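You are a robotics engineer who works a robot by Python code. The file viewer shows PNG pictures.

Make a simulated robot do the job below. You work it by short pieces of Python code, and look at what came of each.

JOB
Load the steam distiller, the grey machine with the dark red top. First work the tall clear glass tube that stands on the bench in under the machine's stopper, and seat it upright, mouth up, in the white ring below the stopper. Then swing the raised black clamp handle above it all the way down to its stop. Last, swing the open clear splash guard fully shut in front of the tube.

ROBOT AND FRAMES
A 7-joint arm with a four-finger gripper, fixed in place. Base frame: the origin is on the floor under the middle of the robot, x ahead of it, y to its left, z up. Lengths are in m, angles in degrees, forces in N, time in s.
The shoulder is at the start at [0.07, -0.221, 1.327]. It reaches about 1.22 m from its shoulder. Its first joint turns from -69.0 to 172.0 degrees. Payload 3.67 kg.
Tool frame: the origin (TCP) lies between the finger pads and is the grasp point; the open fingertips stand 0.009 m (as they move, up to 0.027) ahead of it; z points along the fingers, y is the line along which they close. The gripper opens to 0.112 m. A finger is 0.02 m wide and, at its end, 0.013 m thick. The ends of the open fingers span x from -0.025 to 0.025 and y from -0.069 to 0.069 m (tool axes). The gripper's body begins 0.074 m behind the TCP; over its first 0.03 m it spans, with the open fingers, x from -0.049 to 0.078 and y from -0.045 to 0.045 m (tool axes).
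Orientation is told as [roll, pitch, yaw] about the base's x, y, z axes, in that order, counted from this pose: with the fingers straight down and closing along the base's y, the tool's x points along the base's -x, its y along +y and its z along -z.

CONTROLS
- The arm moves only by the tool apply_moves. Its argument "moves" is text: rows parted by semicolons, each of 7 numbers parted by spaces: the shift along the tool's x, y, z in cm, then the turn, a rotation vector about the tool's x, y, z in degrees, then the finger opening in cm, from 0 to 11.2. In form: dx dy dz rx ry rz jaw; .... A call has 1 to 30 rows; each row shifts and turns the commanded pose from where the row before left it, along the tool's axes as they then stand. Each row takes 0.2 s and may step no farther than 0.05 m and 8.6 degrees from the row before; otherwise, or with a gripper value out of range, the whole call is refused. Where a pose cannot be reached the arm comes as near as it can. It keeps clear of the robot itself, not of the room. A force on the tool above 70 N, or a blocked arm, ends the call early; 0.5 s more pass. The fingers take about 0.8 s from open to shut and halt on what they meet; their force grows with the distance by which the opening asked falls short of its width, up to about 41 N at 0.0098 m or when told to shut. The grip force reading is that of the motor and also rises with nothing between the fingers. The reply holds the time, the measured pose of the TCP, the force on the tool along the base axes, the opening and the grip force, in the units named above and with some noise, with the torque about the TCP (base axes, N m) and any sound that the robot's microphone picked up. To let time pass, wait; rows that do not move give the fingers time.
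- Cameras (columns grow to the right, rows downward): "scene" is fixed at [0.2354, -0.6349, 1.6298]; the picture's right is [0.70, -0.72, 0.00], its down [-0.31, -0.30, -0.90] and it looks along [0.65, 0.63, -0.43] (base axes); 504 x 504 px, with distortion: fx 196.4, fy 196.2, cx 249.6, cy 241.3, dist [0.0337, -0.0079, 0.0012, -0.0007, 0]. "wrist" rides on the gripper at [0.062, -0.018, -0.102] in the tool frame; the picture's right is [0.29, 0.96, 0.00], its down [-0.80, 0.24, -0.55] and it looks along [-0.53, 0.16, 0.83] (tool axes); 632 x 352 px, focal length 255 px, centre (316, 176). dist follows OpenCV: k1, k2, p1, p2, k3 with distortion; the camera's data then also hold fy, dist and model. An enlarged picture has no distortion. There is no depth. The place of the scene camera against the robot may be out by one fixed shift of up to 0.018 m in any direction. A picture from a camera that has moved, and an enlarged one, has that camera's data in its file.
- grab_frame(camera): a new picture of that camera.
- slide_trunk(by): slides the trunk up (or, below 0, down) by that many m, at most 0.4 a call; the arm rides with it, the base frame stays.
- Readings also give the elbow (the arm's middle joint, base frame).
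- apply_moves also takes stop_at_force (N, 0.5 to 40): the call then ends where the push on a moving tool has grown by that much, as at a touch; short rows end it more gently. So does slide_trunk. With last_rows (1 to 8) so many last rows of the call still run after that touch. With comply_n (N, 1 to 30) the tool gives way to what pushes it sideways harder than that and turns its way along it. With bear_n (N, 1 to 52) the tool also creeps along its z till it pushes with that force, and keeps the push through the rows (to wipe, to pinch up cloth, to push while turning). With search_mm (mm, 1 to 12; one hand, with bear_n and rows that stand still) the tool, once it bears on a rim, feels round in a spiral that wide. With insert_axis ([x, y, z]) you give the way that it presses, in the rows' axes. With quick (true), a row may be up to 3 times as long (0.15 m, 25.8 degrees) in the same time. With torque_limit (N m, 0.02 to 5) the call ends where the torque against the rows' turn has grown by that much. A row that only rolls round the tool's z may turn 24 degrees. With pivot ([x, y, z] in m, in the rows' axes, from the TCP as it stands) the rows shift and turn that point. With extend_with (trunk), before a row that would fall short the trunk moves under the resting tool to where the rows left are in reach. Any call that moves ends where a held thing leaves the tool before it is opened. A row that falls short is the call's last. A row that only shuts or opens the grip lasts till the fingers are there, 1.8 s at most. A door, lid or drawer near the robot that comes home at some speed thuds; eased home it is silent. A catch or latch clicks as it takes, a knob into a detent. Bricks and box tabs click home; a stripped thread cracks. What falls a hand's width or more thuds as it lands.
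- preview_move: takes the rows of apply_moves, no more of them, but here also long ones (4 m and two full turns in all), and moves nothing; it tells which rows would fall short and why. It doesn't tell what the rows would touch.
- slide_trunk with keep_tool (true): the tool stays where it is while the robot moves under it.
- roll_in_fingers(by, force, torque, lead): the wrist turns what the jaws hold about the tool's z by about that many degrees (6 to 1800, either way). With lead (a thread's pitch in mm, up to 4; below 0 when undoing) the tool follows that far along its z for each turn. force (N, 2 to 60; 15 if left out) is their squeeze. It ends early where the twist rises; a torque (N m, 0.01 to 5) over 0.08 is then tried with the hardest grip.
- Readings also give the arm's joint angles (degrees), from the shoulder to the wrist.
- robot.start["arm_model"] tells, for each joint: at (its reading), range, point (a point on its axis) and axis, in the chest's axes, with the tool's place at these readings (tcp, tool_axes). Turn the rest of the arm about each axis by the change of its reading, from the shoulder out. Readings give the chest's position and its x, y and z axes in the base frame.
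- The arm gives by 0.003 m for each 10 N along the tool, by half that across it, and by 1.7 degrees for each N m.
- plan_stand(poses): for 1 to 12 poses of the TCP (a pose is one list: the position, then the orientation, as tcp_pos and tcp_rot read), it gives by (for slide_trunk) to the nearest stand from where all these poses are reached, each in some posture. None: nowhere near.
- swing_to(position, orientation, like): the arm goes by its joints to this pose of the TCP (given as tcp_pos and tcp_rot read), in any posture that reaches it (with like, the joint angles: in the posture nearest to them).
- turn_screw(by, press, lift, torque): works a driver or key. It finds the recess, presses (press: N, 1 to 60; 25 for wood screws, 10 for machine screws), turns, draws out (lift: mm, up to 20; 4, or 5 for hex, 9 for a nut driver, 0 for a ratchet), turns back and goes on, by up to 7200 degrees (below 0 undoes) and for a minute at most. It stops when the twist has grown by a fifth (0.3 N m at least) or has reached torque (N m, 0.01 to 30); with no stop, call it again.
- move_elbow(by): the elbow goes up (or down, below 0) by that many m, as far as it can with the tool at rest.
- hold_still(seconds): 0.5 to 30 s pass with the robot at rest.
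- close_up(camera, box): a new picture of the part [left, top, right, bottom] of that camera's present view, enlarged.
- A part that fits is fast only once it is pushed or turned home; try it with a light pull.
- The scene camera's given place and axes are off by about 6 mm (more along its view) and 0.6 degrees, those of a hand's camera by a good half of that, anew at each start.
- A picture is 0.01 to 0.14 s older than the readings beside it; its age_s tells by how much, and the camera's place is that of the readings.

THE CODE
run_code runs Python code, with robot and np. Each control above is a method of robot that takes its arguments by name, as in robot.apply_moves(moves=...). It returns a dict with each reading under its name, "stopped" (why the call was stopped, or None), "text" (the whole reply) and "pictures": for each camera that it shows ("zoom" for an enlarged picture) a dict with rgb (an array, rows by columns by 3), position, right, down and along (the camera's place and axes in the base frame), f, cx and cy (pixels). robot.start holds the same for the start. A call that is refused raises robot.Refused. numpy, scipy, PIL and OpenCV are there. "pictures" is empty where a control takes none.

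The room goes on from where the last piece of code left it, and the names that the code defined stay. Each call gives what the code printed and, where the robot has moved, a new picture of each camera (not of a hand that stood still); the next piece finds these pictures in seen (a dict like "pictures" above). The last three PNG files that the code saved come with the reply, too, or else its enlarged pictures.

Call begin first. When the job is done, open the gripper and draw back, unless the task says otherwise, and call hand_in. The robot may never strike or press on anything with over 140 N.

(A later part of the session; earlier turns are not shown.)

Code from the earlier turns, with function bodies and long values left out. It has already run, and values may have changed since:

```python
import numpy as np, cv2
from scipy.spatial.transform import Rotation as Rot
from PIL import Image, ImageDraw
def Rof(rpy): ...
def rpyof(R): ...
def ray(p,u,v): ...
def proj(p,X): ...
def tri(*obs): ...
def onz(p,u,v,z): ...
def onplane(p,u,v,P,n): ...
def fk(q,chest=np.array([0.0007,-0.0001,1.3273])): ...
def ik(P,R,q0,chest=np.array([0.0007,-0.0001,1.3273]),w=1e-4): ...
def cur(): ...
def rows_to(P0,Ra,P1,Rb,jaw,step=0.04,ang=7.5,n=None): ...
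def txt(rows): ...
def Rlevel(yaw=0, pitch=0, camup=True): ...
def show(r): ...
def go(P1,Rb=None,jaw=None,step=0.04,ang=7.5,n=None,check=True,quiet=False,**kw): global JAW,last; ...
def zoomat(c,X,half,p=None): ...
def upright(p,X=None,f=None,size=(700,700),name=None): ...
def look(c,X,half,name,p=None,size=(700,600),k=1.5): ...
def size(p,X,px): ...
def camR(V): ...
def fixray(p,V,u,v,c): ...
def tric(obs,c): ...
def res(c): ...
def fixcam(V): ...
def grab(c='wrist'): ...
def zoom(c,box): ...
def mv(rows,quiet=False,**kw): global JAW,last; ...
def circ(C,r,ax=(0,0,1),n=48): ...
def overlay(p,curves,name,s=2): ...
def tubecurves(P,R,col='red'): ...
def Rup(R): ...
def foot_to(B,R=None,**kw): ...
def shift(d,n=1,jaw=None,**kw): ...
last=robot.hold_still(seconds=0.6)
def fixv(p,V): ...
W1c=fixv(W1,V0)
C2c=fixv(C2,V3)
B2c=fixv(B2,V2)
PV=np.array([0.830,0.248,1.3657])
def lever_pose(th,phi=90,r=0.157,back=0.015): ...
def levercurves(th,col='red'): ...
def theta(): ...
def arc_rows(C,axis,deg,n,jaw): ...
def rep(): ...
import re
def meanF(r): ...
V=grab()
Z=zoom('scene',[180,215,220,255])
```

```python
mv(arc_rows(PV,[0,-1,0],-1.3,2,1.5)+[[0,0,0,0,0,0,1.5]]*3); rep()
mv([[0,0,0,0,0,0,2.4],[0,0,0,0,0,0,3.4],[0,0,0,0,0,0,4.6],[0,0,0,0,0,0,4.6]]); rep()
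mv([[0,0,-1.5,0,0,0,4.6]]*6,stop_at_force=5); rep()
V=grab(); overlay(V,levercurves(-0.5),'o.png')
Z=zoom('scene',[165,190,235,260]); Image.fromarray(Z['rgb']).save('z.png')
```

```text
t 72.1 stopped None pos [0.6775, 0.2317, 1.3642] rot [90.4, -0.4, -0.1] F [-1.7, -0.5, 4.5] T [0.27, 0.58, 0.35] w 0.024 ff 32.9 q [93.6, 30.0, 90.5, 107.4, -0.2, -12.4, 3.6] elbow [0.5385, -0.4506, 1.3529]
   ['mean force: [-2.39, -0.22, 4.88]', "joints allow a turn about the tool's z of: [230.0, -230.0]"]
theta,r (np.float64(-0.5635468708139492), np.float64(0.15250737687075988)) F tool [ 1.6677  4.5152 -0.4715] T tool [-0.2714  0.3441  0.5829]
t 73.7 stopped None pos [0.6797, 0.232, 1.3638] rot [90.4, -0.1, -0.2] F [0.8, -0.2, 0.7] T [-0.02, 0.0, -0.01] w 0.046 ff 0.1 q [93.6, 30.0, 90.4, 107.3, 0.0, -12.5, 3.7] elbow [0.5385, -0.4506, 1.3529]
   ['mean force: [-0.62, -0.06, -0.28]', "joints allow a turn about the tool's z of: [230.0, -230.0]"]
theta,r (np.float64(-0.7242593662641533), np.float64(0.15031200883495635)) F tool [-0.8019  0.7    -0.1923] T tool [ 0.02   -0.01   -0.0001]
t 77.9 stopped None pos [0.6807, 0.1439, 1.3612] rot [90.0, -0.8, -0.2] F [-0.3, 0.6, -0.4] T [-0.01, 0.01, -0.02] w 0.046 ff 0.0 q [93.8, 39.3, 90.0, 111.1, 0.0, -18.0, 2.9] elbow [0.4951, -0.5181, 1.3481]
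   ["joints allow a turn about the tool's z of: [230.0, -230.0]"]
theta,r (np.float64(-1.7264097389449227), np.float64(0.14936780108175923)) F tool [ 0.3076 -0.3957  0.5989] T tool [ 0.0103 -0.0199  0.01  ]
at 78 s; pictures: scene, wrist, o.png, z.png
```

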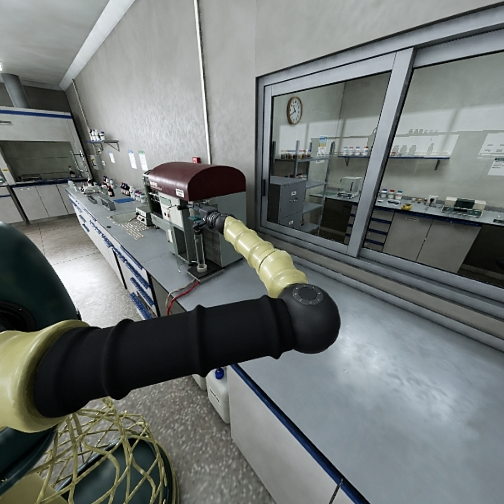

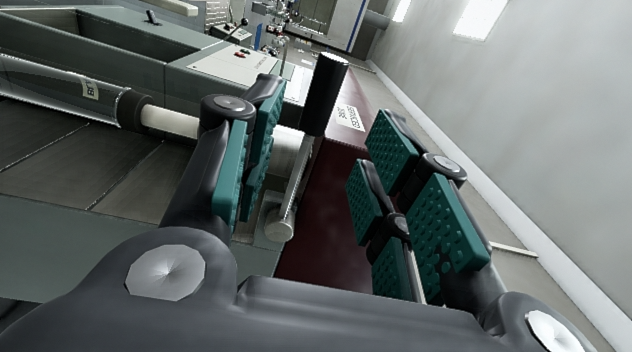

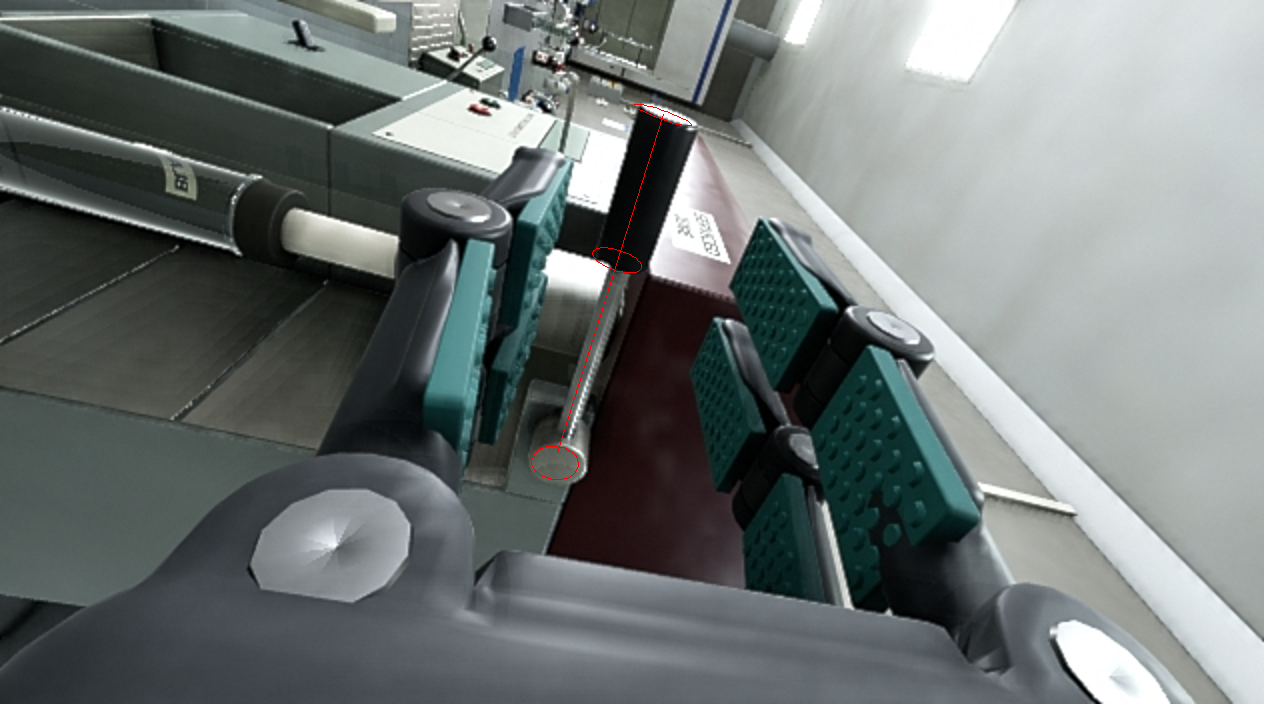

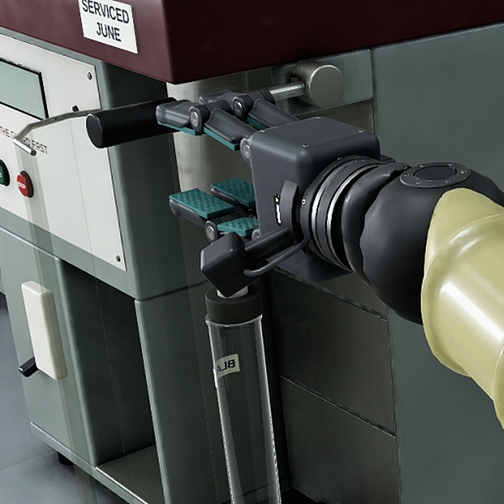

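```python
go([0.60,0.10,1.30],Rlevel(50,5),jaw=8,step=0.03,ang=6)
go([0.54,0.28,1.22],Rlevel(25,10),step=0.03,ang=6)
go([0.55,0.45,1.22],Rlevel(10,10),step=0.03,ang=6)
V9=grab()
K1=upright(V9,size=(900,800),f=400,name='k1.png')
K2=look('wrist',[0.68,0.467,1.14],60,'k2.png',V9,k=1.2)
```

```text
t 81.6 stopped None pos [0.5975, 0.0975, 1.3017] rot [2.0, 85.1, -128.3] F [0.5, -0.4, -0.5] T [-0.02, 0.01, 0.0] w 0.08 ff 0.1 q [58.1, 35.9, 122.7, 139.9, 21.4, 53.9, 51.0] elbow [0.4507, -0.5015, 1.1064]
   ["joints allow a turn about the tool's z of: [150.0, -360.0]"]
t 83.5 stopped None pos [0.5409, 0.2808, 1.2166] rot [0.3, 80.3, -154.6] F [0.5, -0.1, 1.1] T [0.0, -0.01, 0.0] w 0.08 ff 0.0 q [52.8, 1.7, 104.9, 129.1, -16.2, 95.3, 58.5] elbow [0.4906, -0.2012, 1.0126]
   ["joints allow a turn about the tool's z of: [70.0, -230.0]"]
t 85.2 stopped None pos [0.5501, 0.4506, 1.2223] rot [-0.7, 80.0, -170.8] F [0.1, -0.4, 0.5] T [-0.03, 0.01, 0.07] w 0.08 ff 0.1 q [55.9, -20.5, 101.1, 101.6, -25.8, 104.9, 64.9] elbow [0.468, -0.0064, 1.0612]
   ["joints allow a turn about the tool's z of: [0.0, -290.0]"]
at 85 s; pictures: scene, wrist, k1.png, k2.png
```

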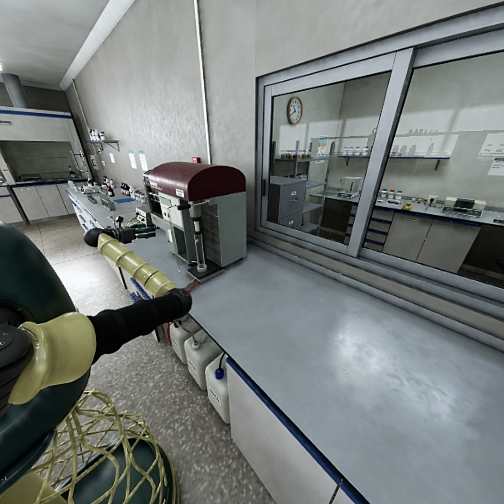

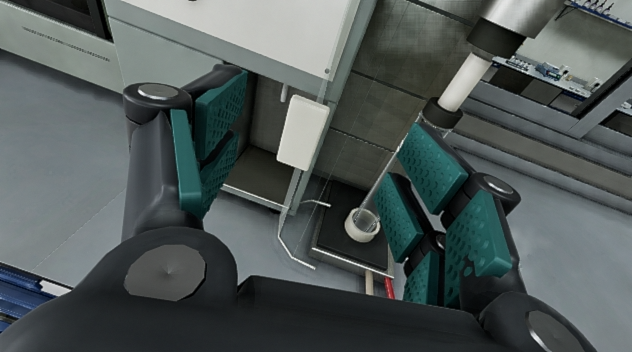

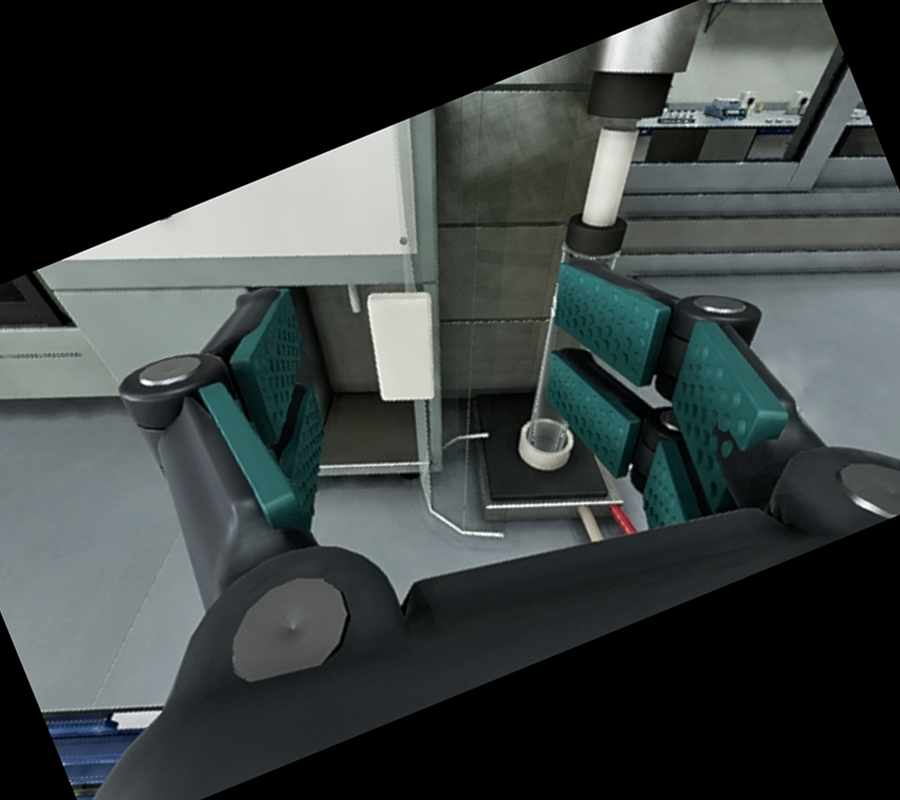

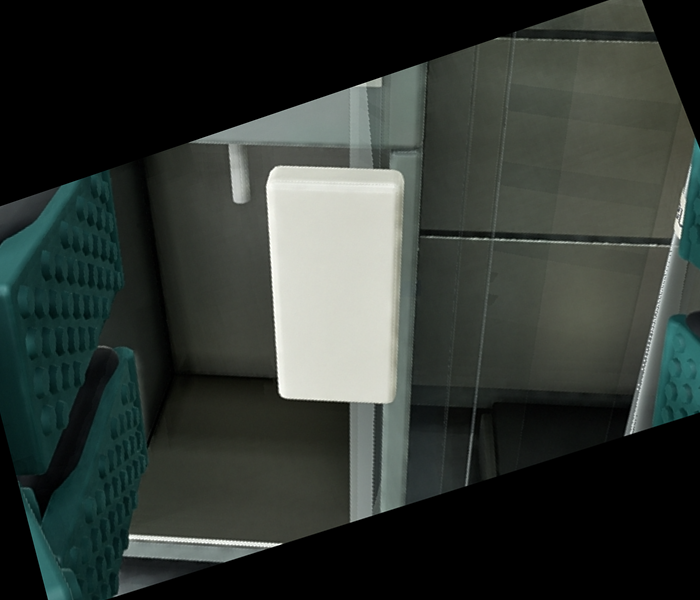

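```python
for n,a,b in [('TL',(268,186),(311,197)),('TR',(400,189),(351,206)),('BL',(279,399),(314,392)),('BR',(394,402),(353,421))]:
    print(n,tri((K2,*a),(C2c,*b)))
print('rim free',tri((K1,502,535),(B2c,335,455)))
print('rim 2',tri((K1,466,533),(B2c,272,417),(W1c,347,46)))
print('rim 3',tri((K1,431,508),(B2c,272,383),(W1c,361,75)))
print('rim 4',tri((W1c,359,100),(B2c,318,352)))
print('inner',tri((K1,488,435),(B2c,536,358),(W1c,275,138)))
K3=look('wrist',[0.72,0.42,0.925],60,'k3.png',V9,k=1.3)
print(last['trunk travel left (down, up)'])
```

```text
TL (array([0.6743, 0.4891, 1.18  ]), array([0.0008, 0.0008]))
TR (array([0.674 , 0.453 , 1.1818]), array([0.0001, 0.0001]))
BL (array([0.6747, 0.4896, 1.1032]), array([0.0001, 0.0001]))
BR (array([0.6746, 0.4525, 1.1045]), array([0.0001, 0.0001]))
rim free (array([0.6634, 0.3895, 0.9281]), array([0.0004, 0.0004]))
rim 2 (array([0.6669, 0.4291, 0.9312]), array([0.0038, 0.0016, 0.0044]))
rim 3 (array([0.6973, 0.462 , 0.927 ]), array([0.0022, 0.0021, 0.0014]))
rim 4 (array([0.7291, 0.4708, 0.9293]), array([0.0026, 0.0026]))
inner (array([0.8017, 0.3906, 0.9284]), array([0.0028, 0.0007, 0.003 ]))
[-0.769, 0.071]
at 85 s; pictures: k3.png
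```

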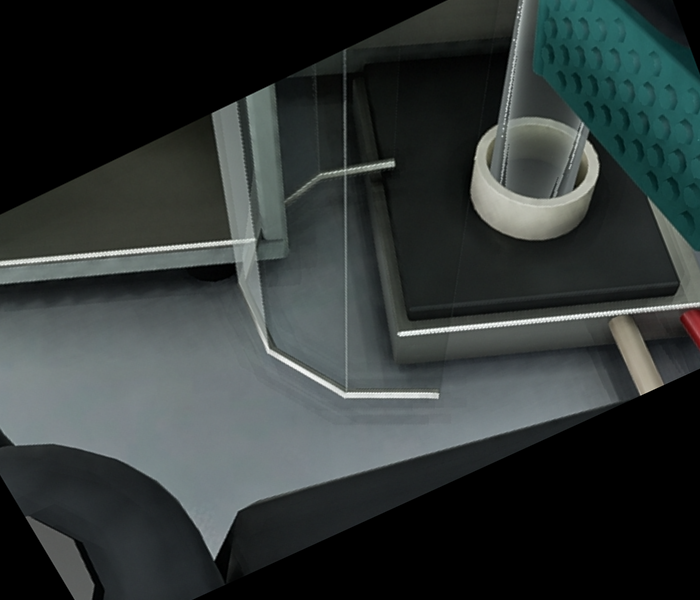

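```python
HG=np.array([0.803,0.391,1.142]); COR=np.array([0.686,0.490,1.142])
def guard_pose(a,yaw=5,over=0.012,gap=0.0,back=0.0):
    c=HG+Rot.from_euler('z',a,degrees=True).as_matrix()@(COR-HG)
    R=Rlevel(yaw,0); left=-R[:,1]
    return c+left*(0.013+gap)+R[:,2]*(over-0.027-back), R
CH=np.array(last['chest position']); q=np.array(last['joint angles'])
for a in range(0,100,15):
    P_,R_=guard_pose(a,gap=0.015 if a==0 else 0); q,e=ik(P_,R_,q,CH); print(a,P_,q.round(0),round(e,4),fk(q,CH)[2][3])
P,R=cur(); rows=[]; Pa,Ra=P,R
for Pb,Rb in [guard_pose(0,gap=0.018,back=0.06),guard_pose(0,gap=0.018)]+[guard_pose(a) for a in range(0,100,15)]:
    rows+=rows_to(Pa,Ra,Pb,Rb,0); Pa,Ra=Pb,Rb
print(len(rows),robot.preview_move(moves=txt(rows))['text'])
```

```text
0 [0.6686 0.5166 1.142 ] [ 64. -23.  90.  77. -26.  94.  86.] 0.0025 [0.4896 0.0151 1.1218]
15 [0.6483 0.468  1.142 ] [ 64. -18.  89.  86. -26.  98.  84.] 0.0 [ 0.5044 -0.0254  1.11  ]
30 [0.6361 0.4299 1.142 ] [ 64. -14.  89.  93. -26. 101.  83.] 0.0 [ 0.5146 -0.0589  1.1028]
45 [0.6342 0.3899 1.142 ] [ 64. -10.  89.  99. -27. 102.  83.] 0.0 [ 0.5243 -0.0958  1.0983]
60 [0.6427 0.3508 1.142 ] [ 64.  -6.  89. 103. -26. 102.  83.] 0.0 [ 0.5326 -0.1348  1.0968]
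75 [0.661  0.3153 1.142 ] [ 64.  -1.  90. 106. -26. 101.  83.] 0.0 [ 0.5389 -0.1732  1.0984]
90 [0.6879 0.2856 1.142 ] [ 65.   2.  90. 107. -25.  98.  83.] 0.0 [ 0.5432 -0.2074  1.1026]
18 would fall short: row 3 (row 3: joint 2 at its end (1 is at the shoulder); short by 0.008 m and 1.0 degrees; another posture of the arm reaches the last pose; with extend_with the robot looks for a place from which the rows are in reach)
at 85 s; pictures: scene, wrist
```

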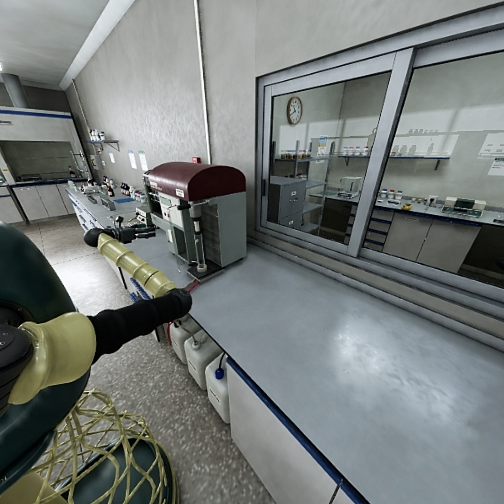

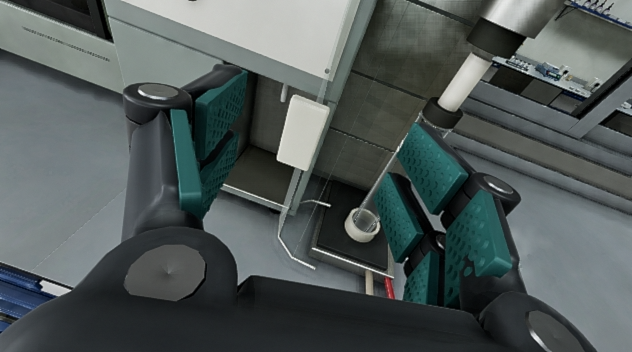

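```python
last=robot.move_elbow(by=0.18); show(last)
mv([[0,0,0,0,0,0,0.2]])
P,R=cur(); rows=[]; Pa,Ra=P,R
for Pb,Rb in [guard_pose(0,gap=0.018,back=0.06),guard_pose(0,gap=0.018)]+[guard_pose(a) for a in range(0,100,15)]:
    rows+=rows_to(Pa,Ra,Pb,Rb,0.2); Pa,Ra=Pb,Rb
print(len(rows),robot.preview_move(moves=txt(rows))['text'])
```

```text
t 87.0 stopped None pos [0.5499, 0.4499, 1.2226] rot [-0.4, 80.0, -170.4] F [-0.4, 0.7, 1.1] T [0.0, 0.02, -0.02] w 0.08 ff 0.0 q [80.5, -18.6, 88.1, 101.5, 0.9, 110.4, 90.6] elbow [0.5446, -0.0248, 1.2409]
t 88.0 stopped None pos [0.5501, 0.451, 1.2218] rot [-0.4, 79.9, -170.4] F [-0.4, 0.3, -0.4] T [0.03, 0.0, -0.03] w 0.0 ff 33.4 q [80.4, -18.6, 88.2, 101.5, 0.9, 110.4, 90.5] elbow [0.5446, -0.0232, 1.2401]
   ['mean force: [-0.31, -0.2, 0.23]', "joints allow a turn about the tool's z of: [80.0, -290.0]"]
18 would fall short: row 3 (row 3: joint 2 at its end (1 is at the shoulder); short by 0.007 m and 1.0 degrees; another posture of the arm reaches the last pose; with extend_with the robot looks for a place from which the rows are in reach)
at 88 s; pictures: scene, wrist
```

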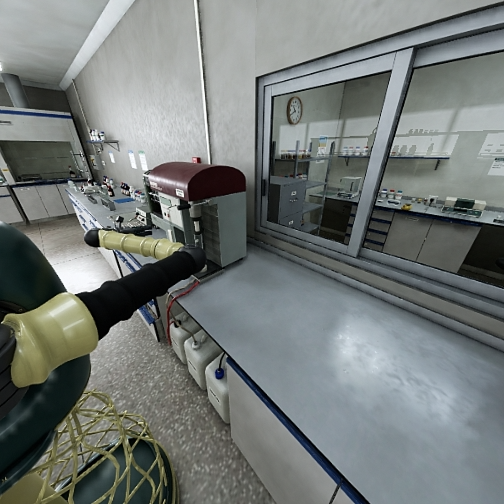

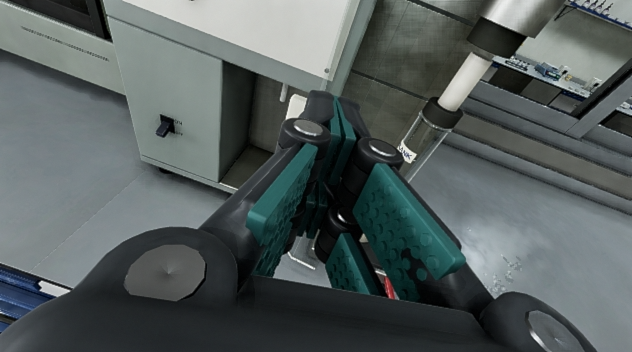

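```python
def yw(a): return float(np.interp(a,[0,50],[14,2]))
P,R=cur(); rows=[]; Pa,Ra=P,R
for Pb,Rb in [guard_pose(0,14,gap=0.02,back=0.05),guard_pose(0,14,gap=0.02)]+[guard_pose(a,yw(a)) for a in range(0,100,15)]:
    rows+=rows_to(Pa,Ra,Pb,Rb,0.2); Pa,Ra=Pb,Rb
t=robot.preview_move(moves=txt(rows))['text']; print(len(rows),t)
if 'every row' in t:
    go(*guard_pose(0,14,gap=0.02,back=0.05),step=0.02,ang=4)
    V=grab(); P,R=cur()
    def tabcurves(a,col='red'):
        M=Rot.from_euler('z',a,degrees=True).as_matrix(); out=[]
        for x in (0.674,0.686):
            pts=np.array([[x,0.452,1.103],[x,0.49,1.103],[x,0.49,1.181],[x,0.452,1.181],[x,0.452,1.103]])
            out.append(((pts-HG)@M.T+HG,col))
        return out
    def tipcurves(P,R):
        return [(np.array([[0.025,-0.013,0.027],[0.025,0.013,0.027],[-0.025,0.013,0.027],[-0.025,-0.013,0.027],[0.025,-0.013,0.027]])@R.T+P,'yellow')]
    overlay(V,tabcurves(0)+tipcurves(P,R),'o.png')
```

```text
14 every row is in reach
t 89.8 stopped None pos [0.6129, 0.5062, 1.1456] rot [51.9, 89.8, -114.2] F [0.1, -0.2, -0.3] T [-0.03, 0.01, 0.02] w 0.0 ff 34.4 q [78.4, -20.8, 78.1, 88.0, -9.6, 96.8, 97.8] elbow [0.5306, -0.0017, 1.2195]
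   ["joints allow a turn about the tool's z of: [90.0, -280.0]"]
at 90 s; pictures: scene, wrist, o.png
```

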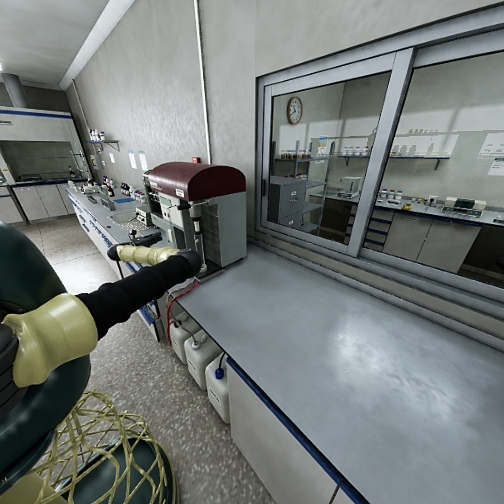

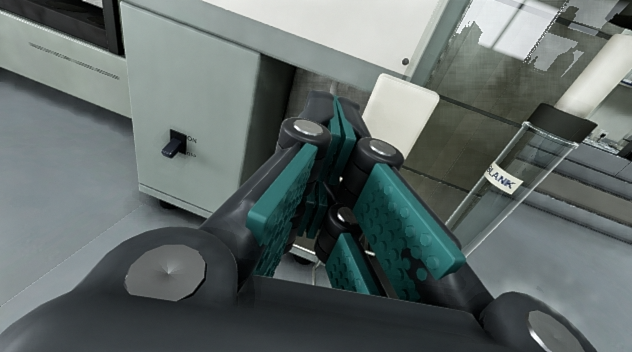

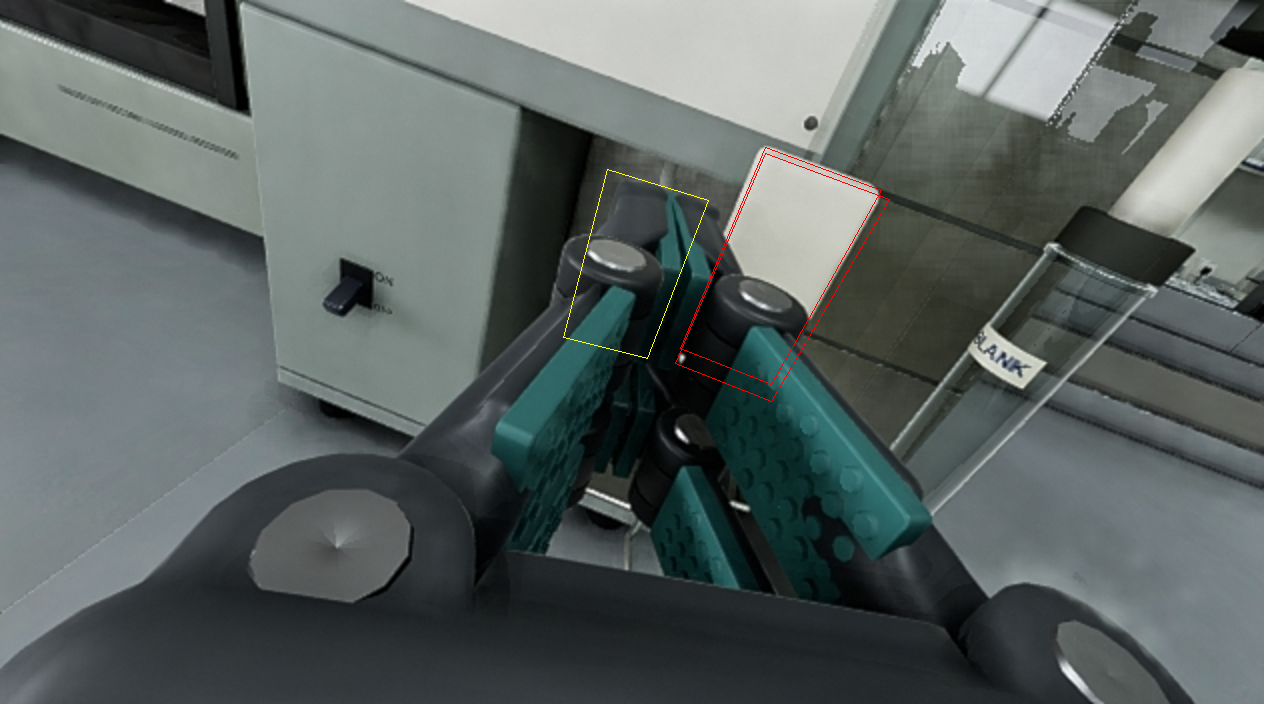

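```python
go(*guard_pose(0,14,gap=0.018,over=0.014),step=0.01,stop_at_force=3)
def sweep(angles,over=0.014,gap=0.0,**kw):
    Pa,Ra=cur(); rows=[]
    for a in angles:
        Pb,Rb=guard_pose(a,yw(a),over=over,gap=gap); rows+=rows_to(Pa,Ra,Pb,Rb,0.2,step=0.008); Pa,Ra=Pb,Rb
    return mv(rows,**kw)
sweep(np.arange(0,26,2.5),stop_at_force=8)
V=grab(); P,R=cur(); overlay(V,tabcurves(25)+tipcurves(P,R),'o.png')
Z=zoom('scene',[150,195,230,275]); Image.fromarray(Z['rgb']).save('z.png')
```

```text
t 92.4 stopped None pos [0.669, 0.5159, 1.1377] rot [46.4, 89.7, -119.9] F [-0.3, -0.7, 0.2] T [-0.03, -0.03, 0.02] w 0.0 ff 33.5 q [78.5, -20.7, 78.4, 81.5, -9.4, 90.3, 98.7] elbow [0.5307, -0.0028, 1.2219]
   ["joints allow a turn about the tool's z of: [90.0, -280.0]"]
t 96.1 stopped None pos [0.6402, 0.4425, 1.1417] rot [-134.6, 89.6, 53.8] F [-0.2, -0.2, -0.9] T [0.0, 0.01, -0.03] w 0.0 ff 33.4 q [78.3, -15.5, 78.2, 92.6, -10.4, 101.6, 98.4] elbow [0.5515, -0.0469, 1.2151]
   ["joints allow a turn about the tool's z of: [100.0, -290.0]"]
at 96 s; pictures: scene, wrist, o.png, z.png
```

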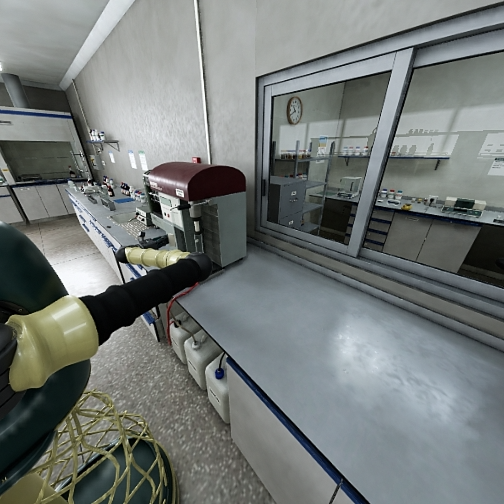

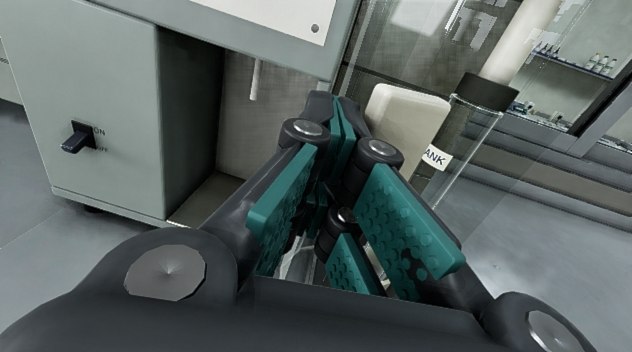

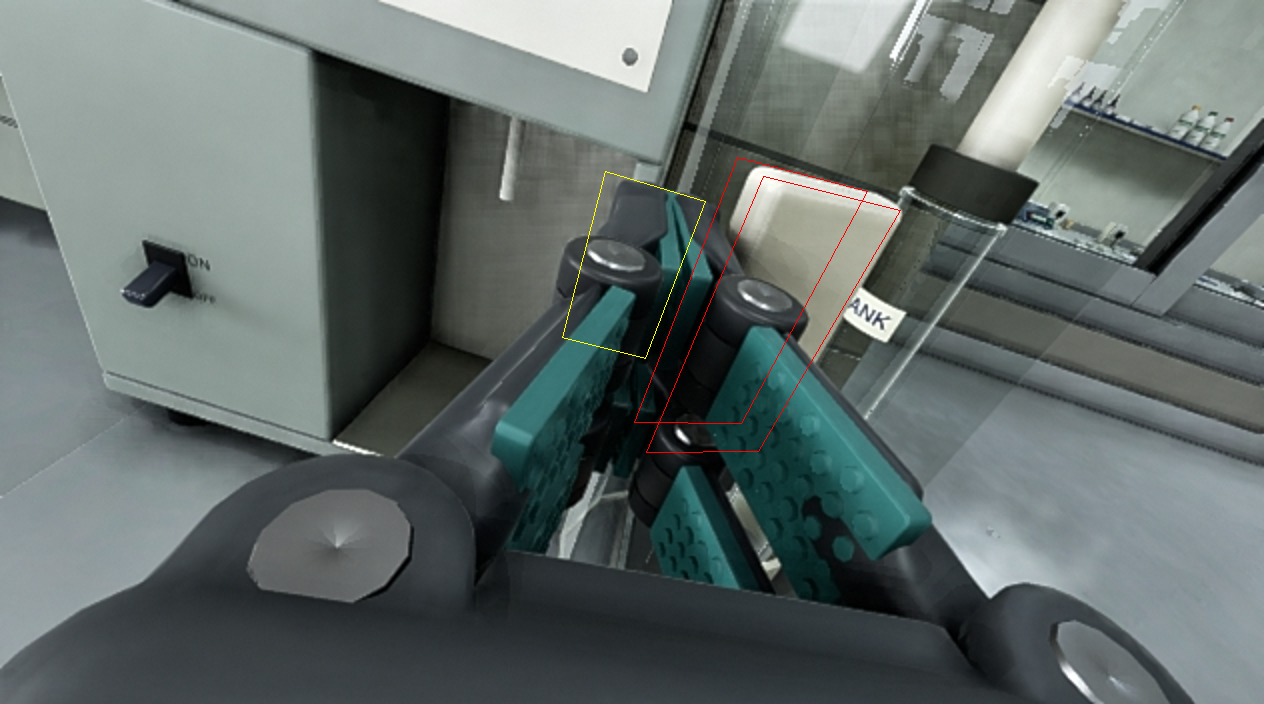

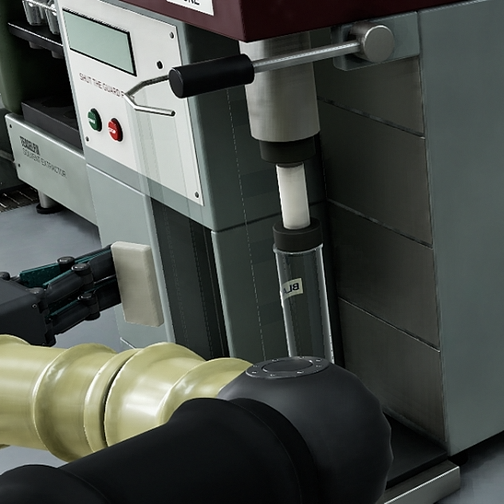

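```python
sweep(np.arange(27.5,56,2.5),over=0.012,stop_at_force=6)
V=grab(); P,R=cur(); overlay(V,tabcurves(55)+tipcurves(P,R),'o.png'); V55=V
Z=zoom('scene',[150,195,230,275]); Z55=Z; overlay(Z,[],'z.png')
```

```text
t 99.8 stopped None pos [0.6376, 0.3659, 1.1417] rot [3.2, 89.7, -174.8] F [0.1, -0.9, 0.4] T [-0.01, 0.01, 0.0] w 0.0 ff 33.3 q [78.8, -10.0, 78.2, 100.5, -9.7, 110.3, 98.1] elbow [0.5653, -0.0936, 1.2153]
   ["joints allow a turn about the tool's z of: [110.0, -300.0]"]
at 100 s; pictures: scene, wrist, o.png, z.png
```

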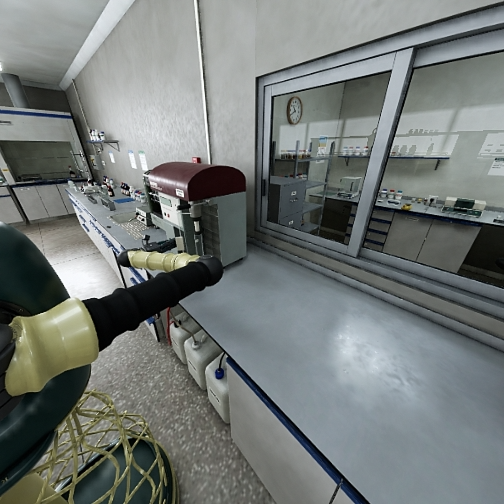

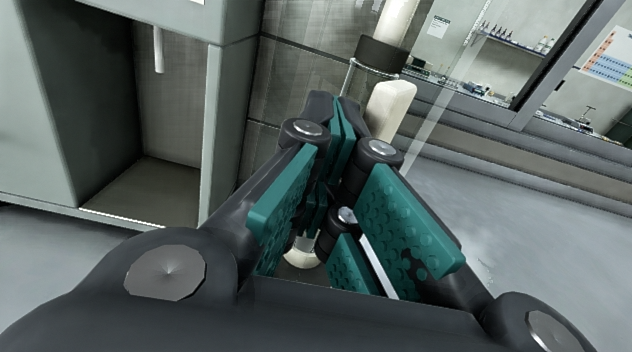

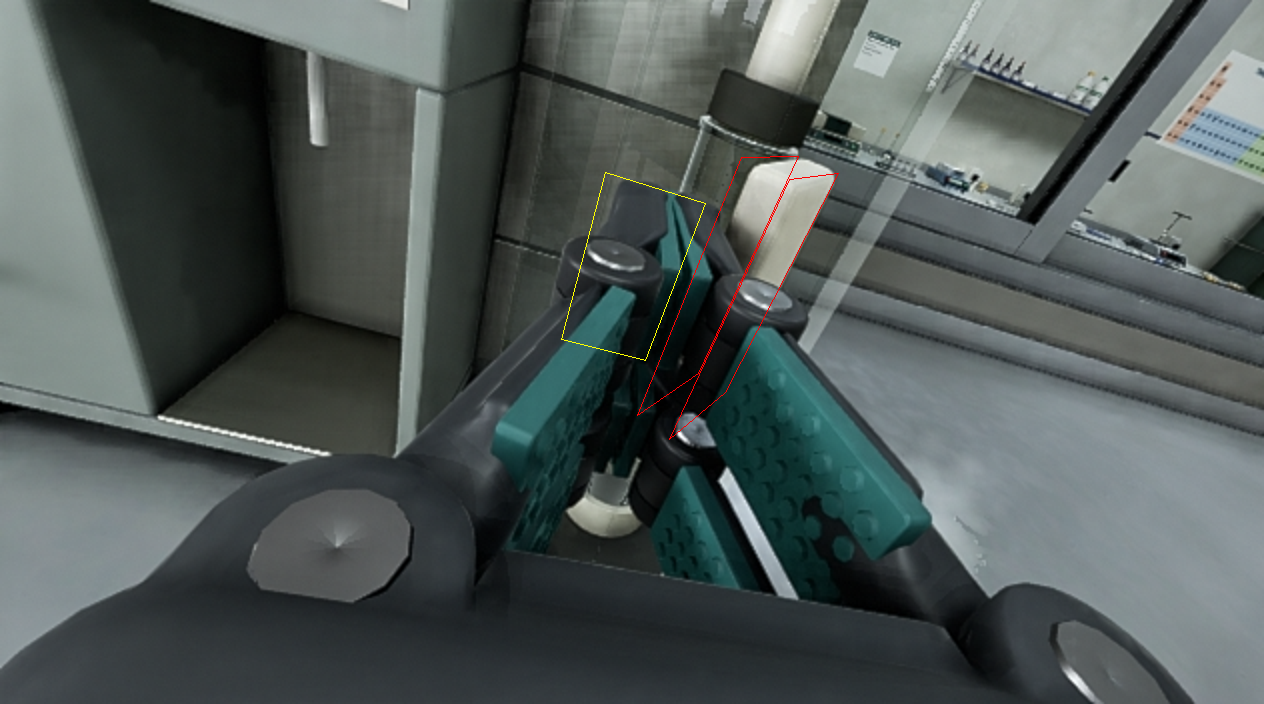

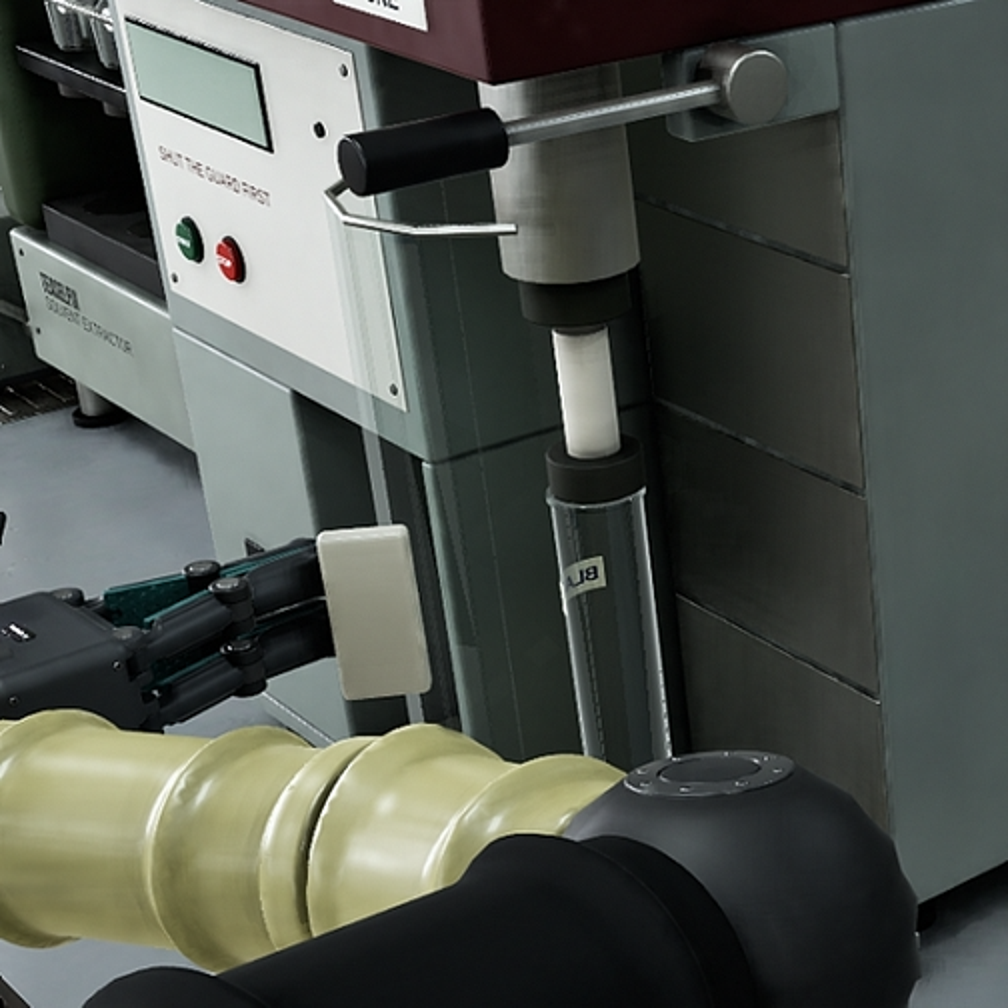

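```python
sweep(np.arange(57.5,81,2.5),over=0.012,stop_at_force=4)
V=grab(); P,R=cur(); overlay(V,tabcurves(80)+tipcurves(P,R),'o.png')
Z=zoom('scene',[160,195,240,275]); overlay(Z,[],'z.png')
```

```text
t 103.1 stopped None pos [0.6717, 0.3051, 1.1434] rot [-94.6, 89.7, 87.2] F [-0.6, -0.1, 1.5] T [0.03, 0.02, -0.03] w 0.0 ff 33.5 q [79.8, -2.9, 77.9, 105.1, -10.4, 107.9, 99.0] elbow [0.5778, -0.1601, 1.221]
   ["joints allow a turn about the tool's z of: [110.0, -150.0]"]
at 103 s; pictures: scene, wrist, o.png, z.png
```

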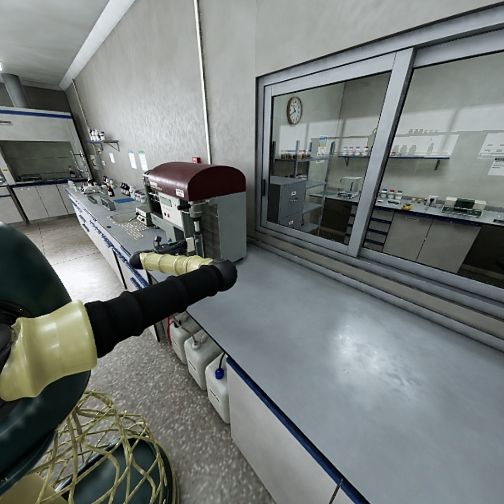

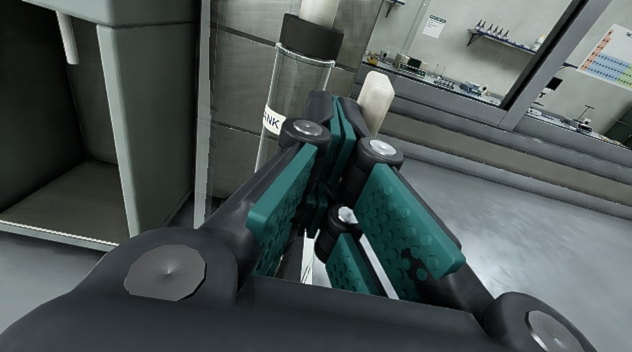

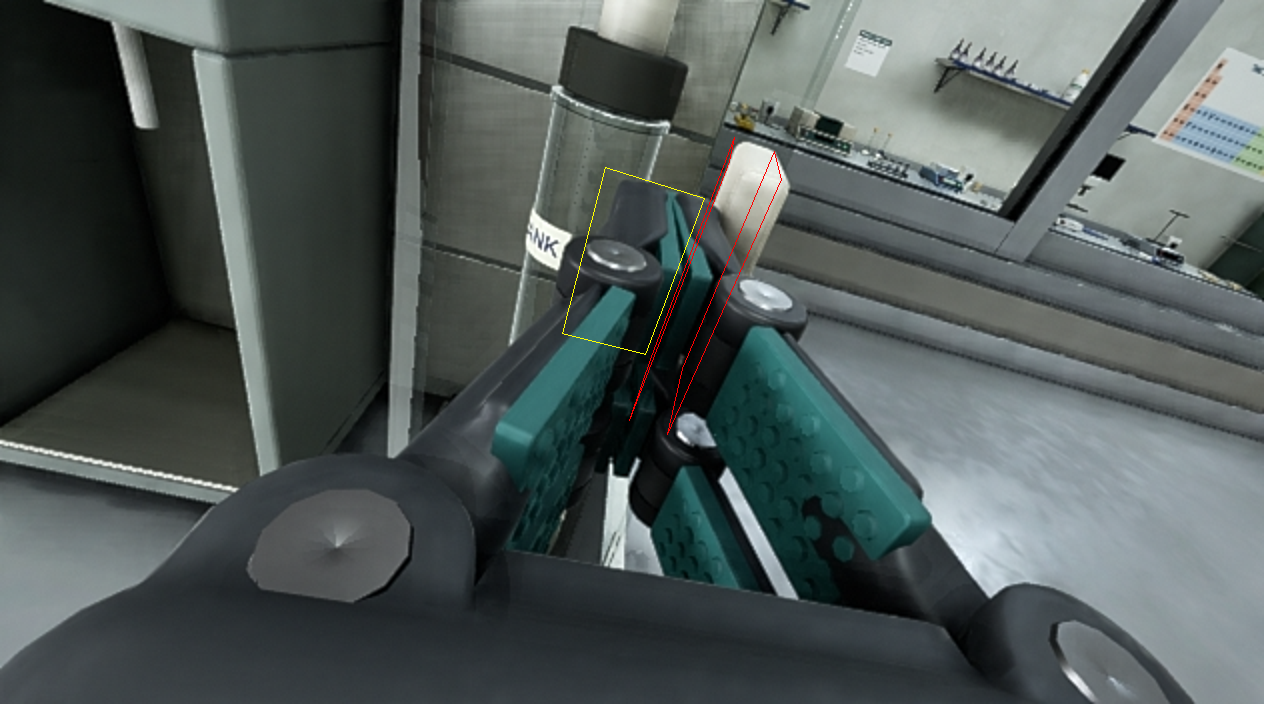

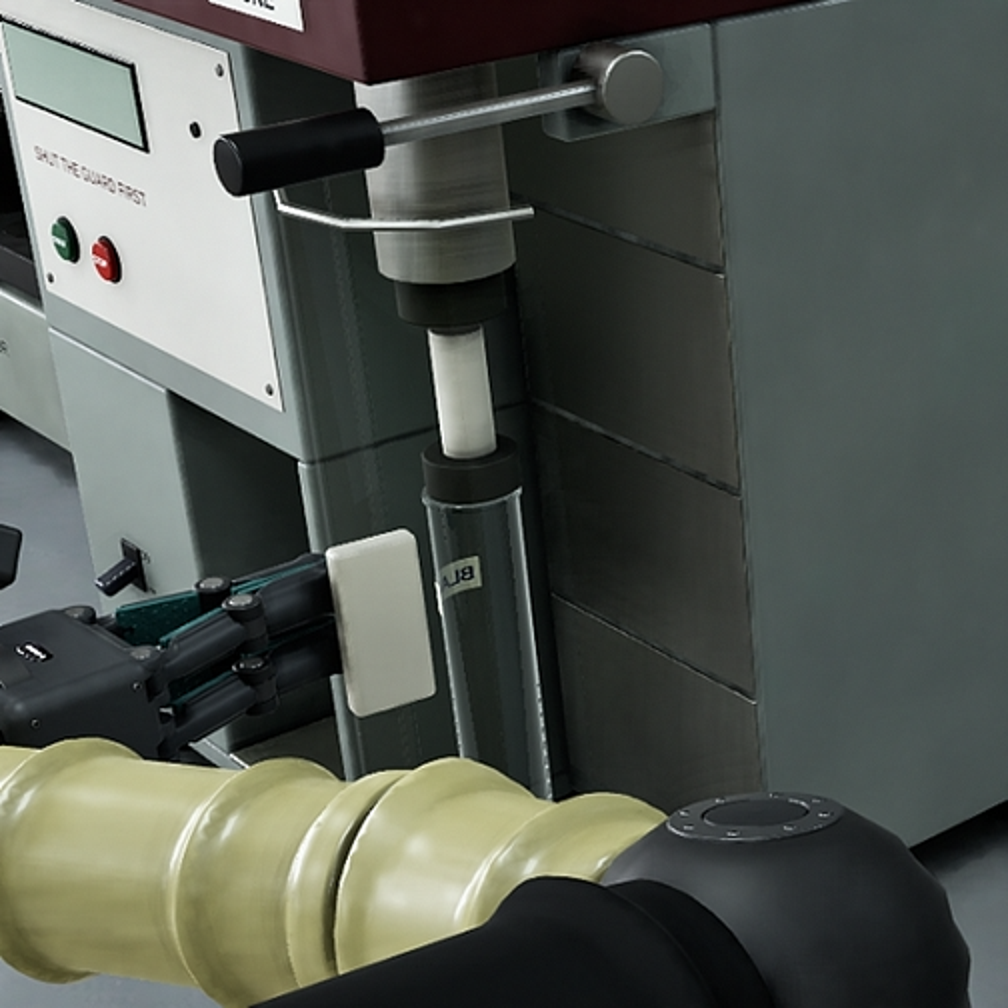

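```python
sweep(np.arange(81,101,1.0),over=0.011,stop_at_force=4)
P,R=cur()
aa=np.arange(70,110,0.25); a_now=aa[np.argmin([np.linalg.norm(guard_pose(a,2,over=0.011)[0]-P) for a in aa])]; print('angle',a_now)
V=grab(); overlay(V,tabcurves(a_now)+tipcurves(P,R),'o.png')
Z=zoom('scene',[160,195,240,275]); overlay(Z,[],'z.png')
```

```text
t 105.5 stopped stopped in row 10: the force on the tool changed by as much as was asked; the commanded pose now lies on the row's line, as far along as the tool got pos [0.6798, 0.2907, 1.1401] rot [175.2, 89.7, -2.8] F [-0.1, 1.8, -0.6] T [0.0, 0.0, 0.03] w 0.0 ff 33.8 q [80.0, -1.2, 77.4, 105.9, -10.7, 107.0, 99.2] elbow [0.581, -0.1735, 1.2197]
   ["joints allow a turn about the tool's z of: [120.0, -160.0]", 'heard: click', "stopped in row 10: the force on the tool changed by as much as was asked; the commanded pose now lies on the row's line, as far along as the tool got"]
angle 86.75
at 106 s; pictures: scene, wrist, o.png, z.png
```

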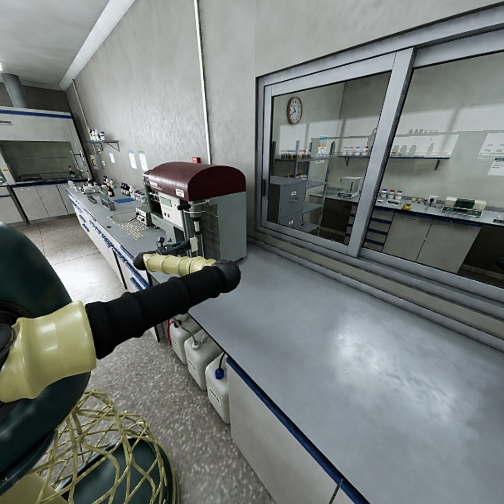

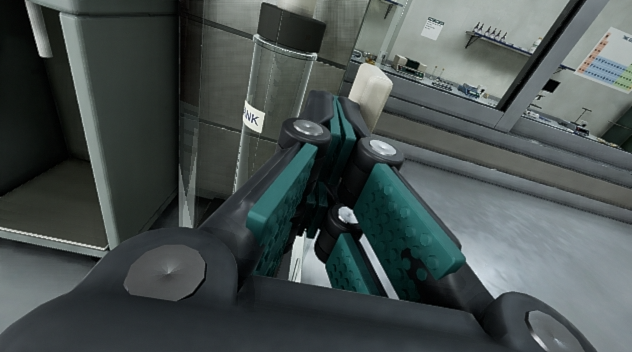

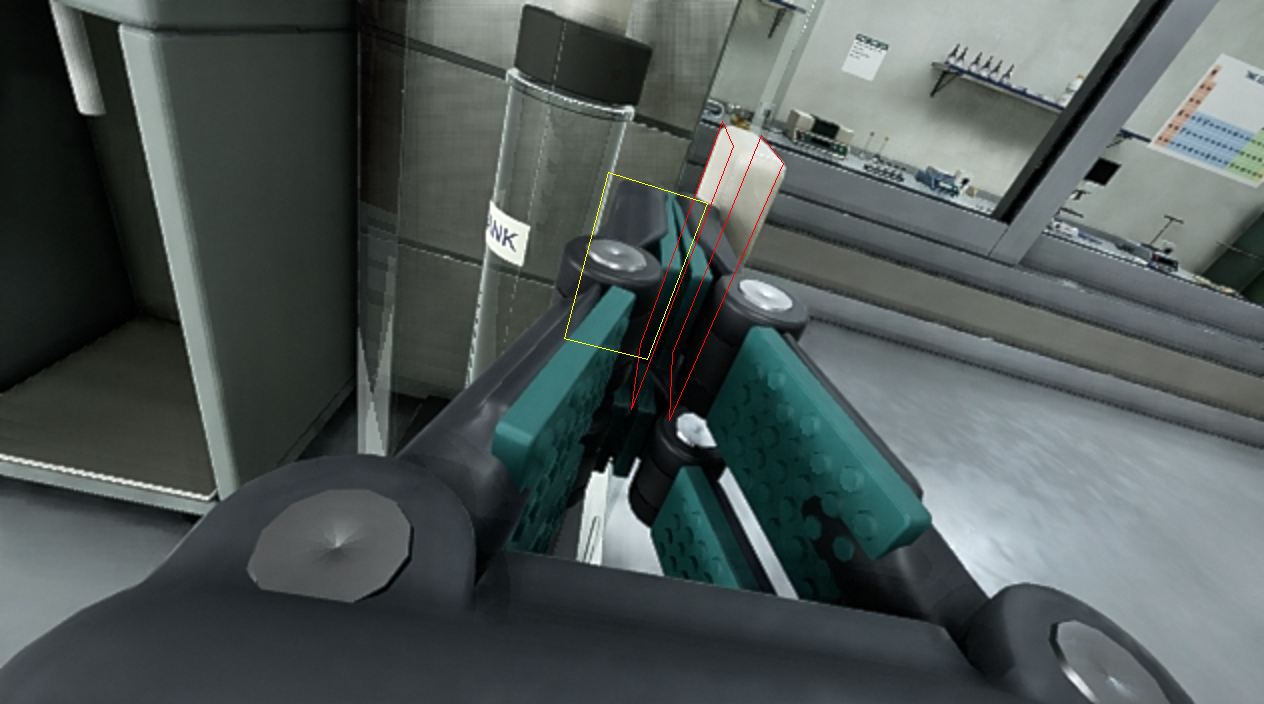

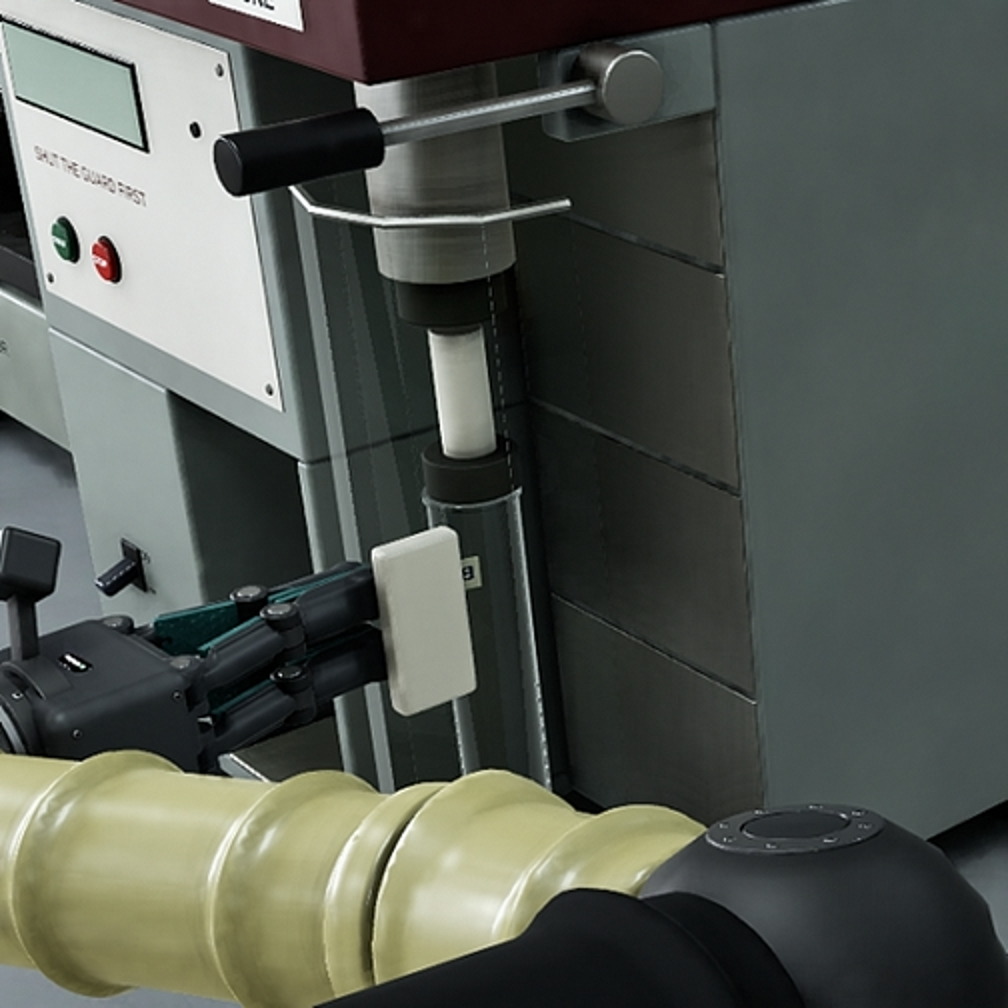

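```python
for i in range(5):
    P,R=cur(); dd=R.T@np.array([0.0004,-0.0008,0])*100
    mv([[*dd,0,0,0,0.2]]+[[0,0,0,0,0,0,0.2]]*3,quiet=True); F=meanF(last)
    print(i,last['tcp_pos'],F,[l for l in last['text'].split('\n') if 'heard' in l])
    if np.linalg.norm(F)>6: break
Zp=zoom('scene',[160,195,240,275]); overlay(Zp,[],'z.png')
```

```text
0 [0.6804, 0.2911, 1.1415] [-1.28  1.87 -0.72] []
1 [0.6804, 0.2911, 1.1416] [-0.35  4.28 -2.66] []
2 [0.6804, 0.291, 1.1416] [-1.59  6.18 -2.71] []
at 108 s; pictures: scene, wrist, z.png
```

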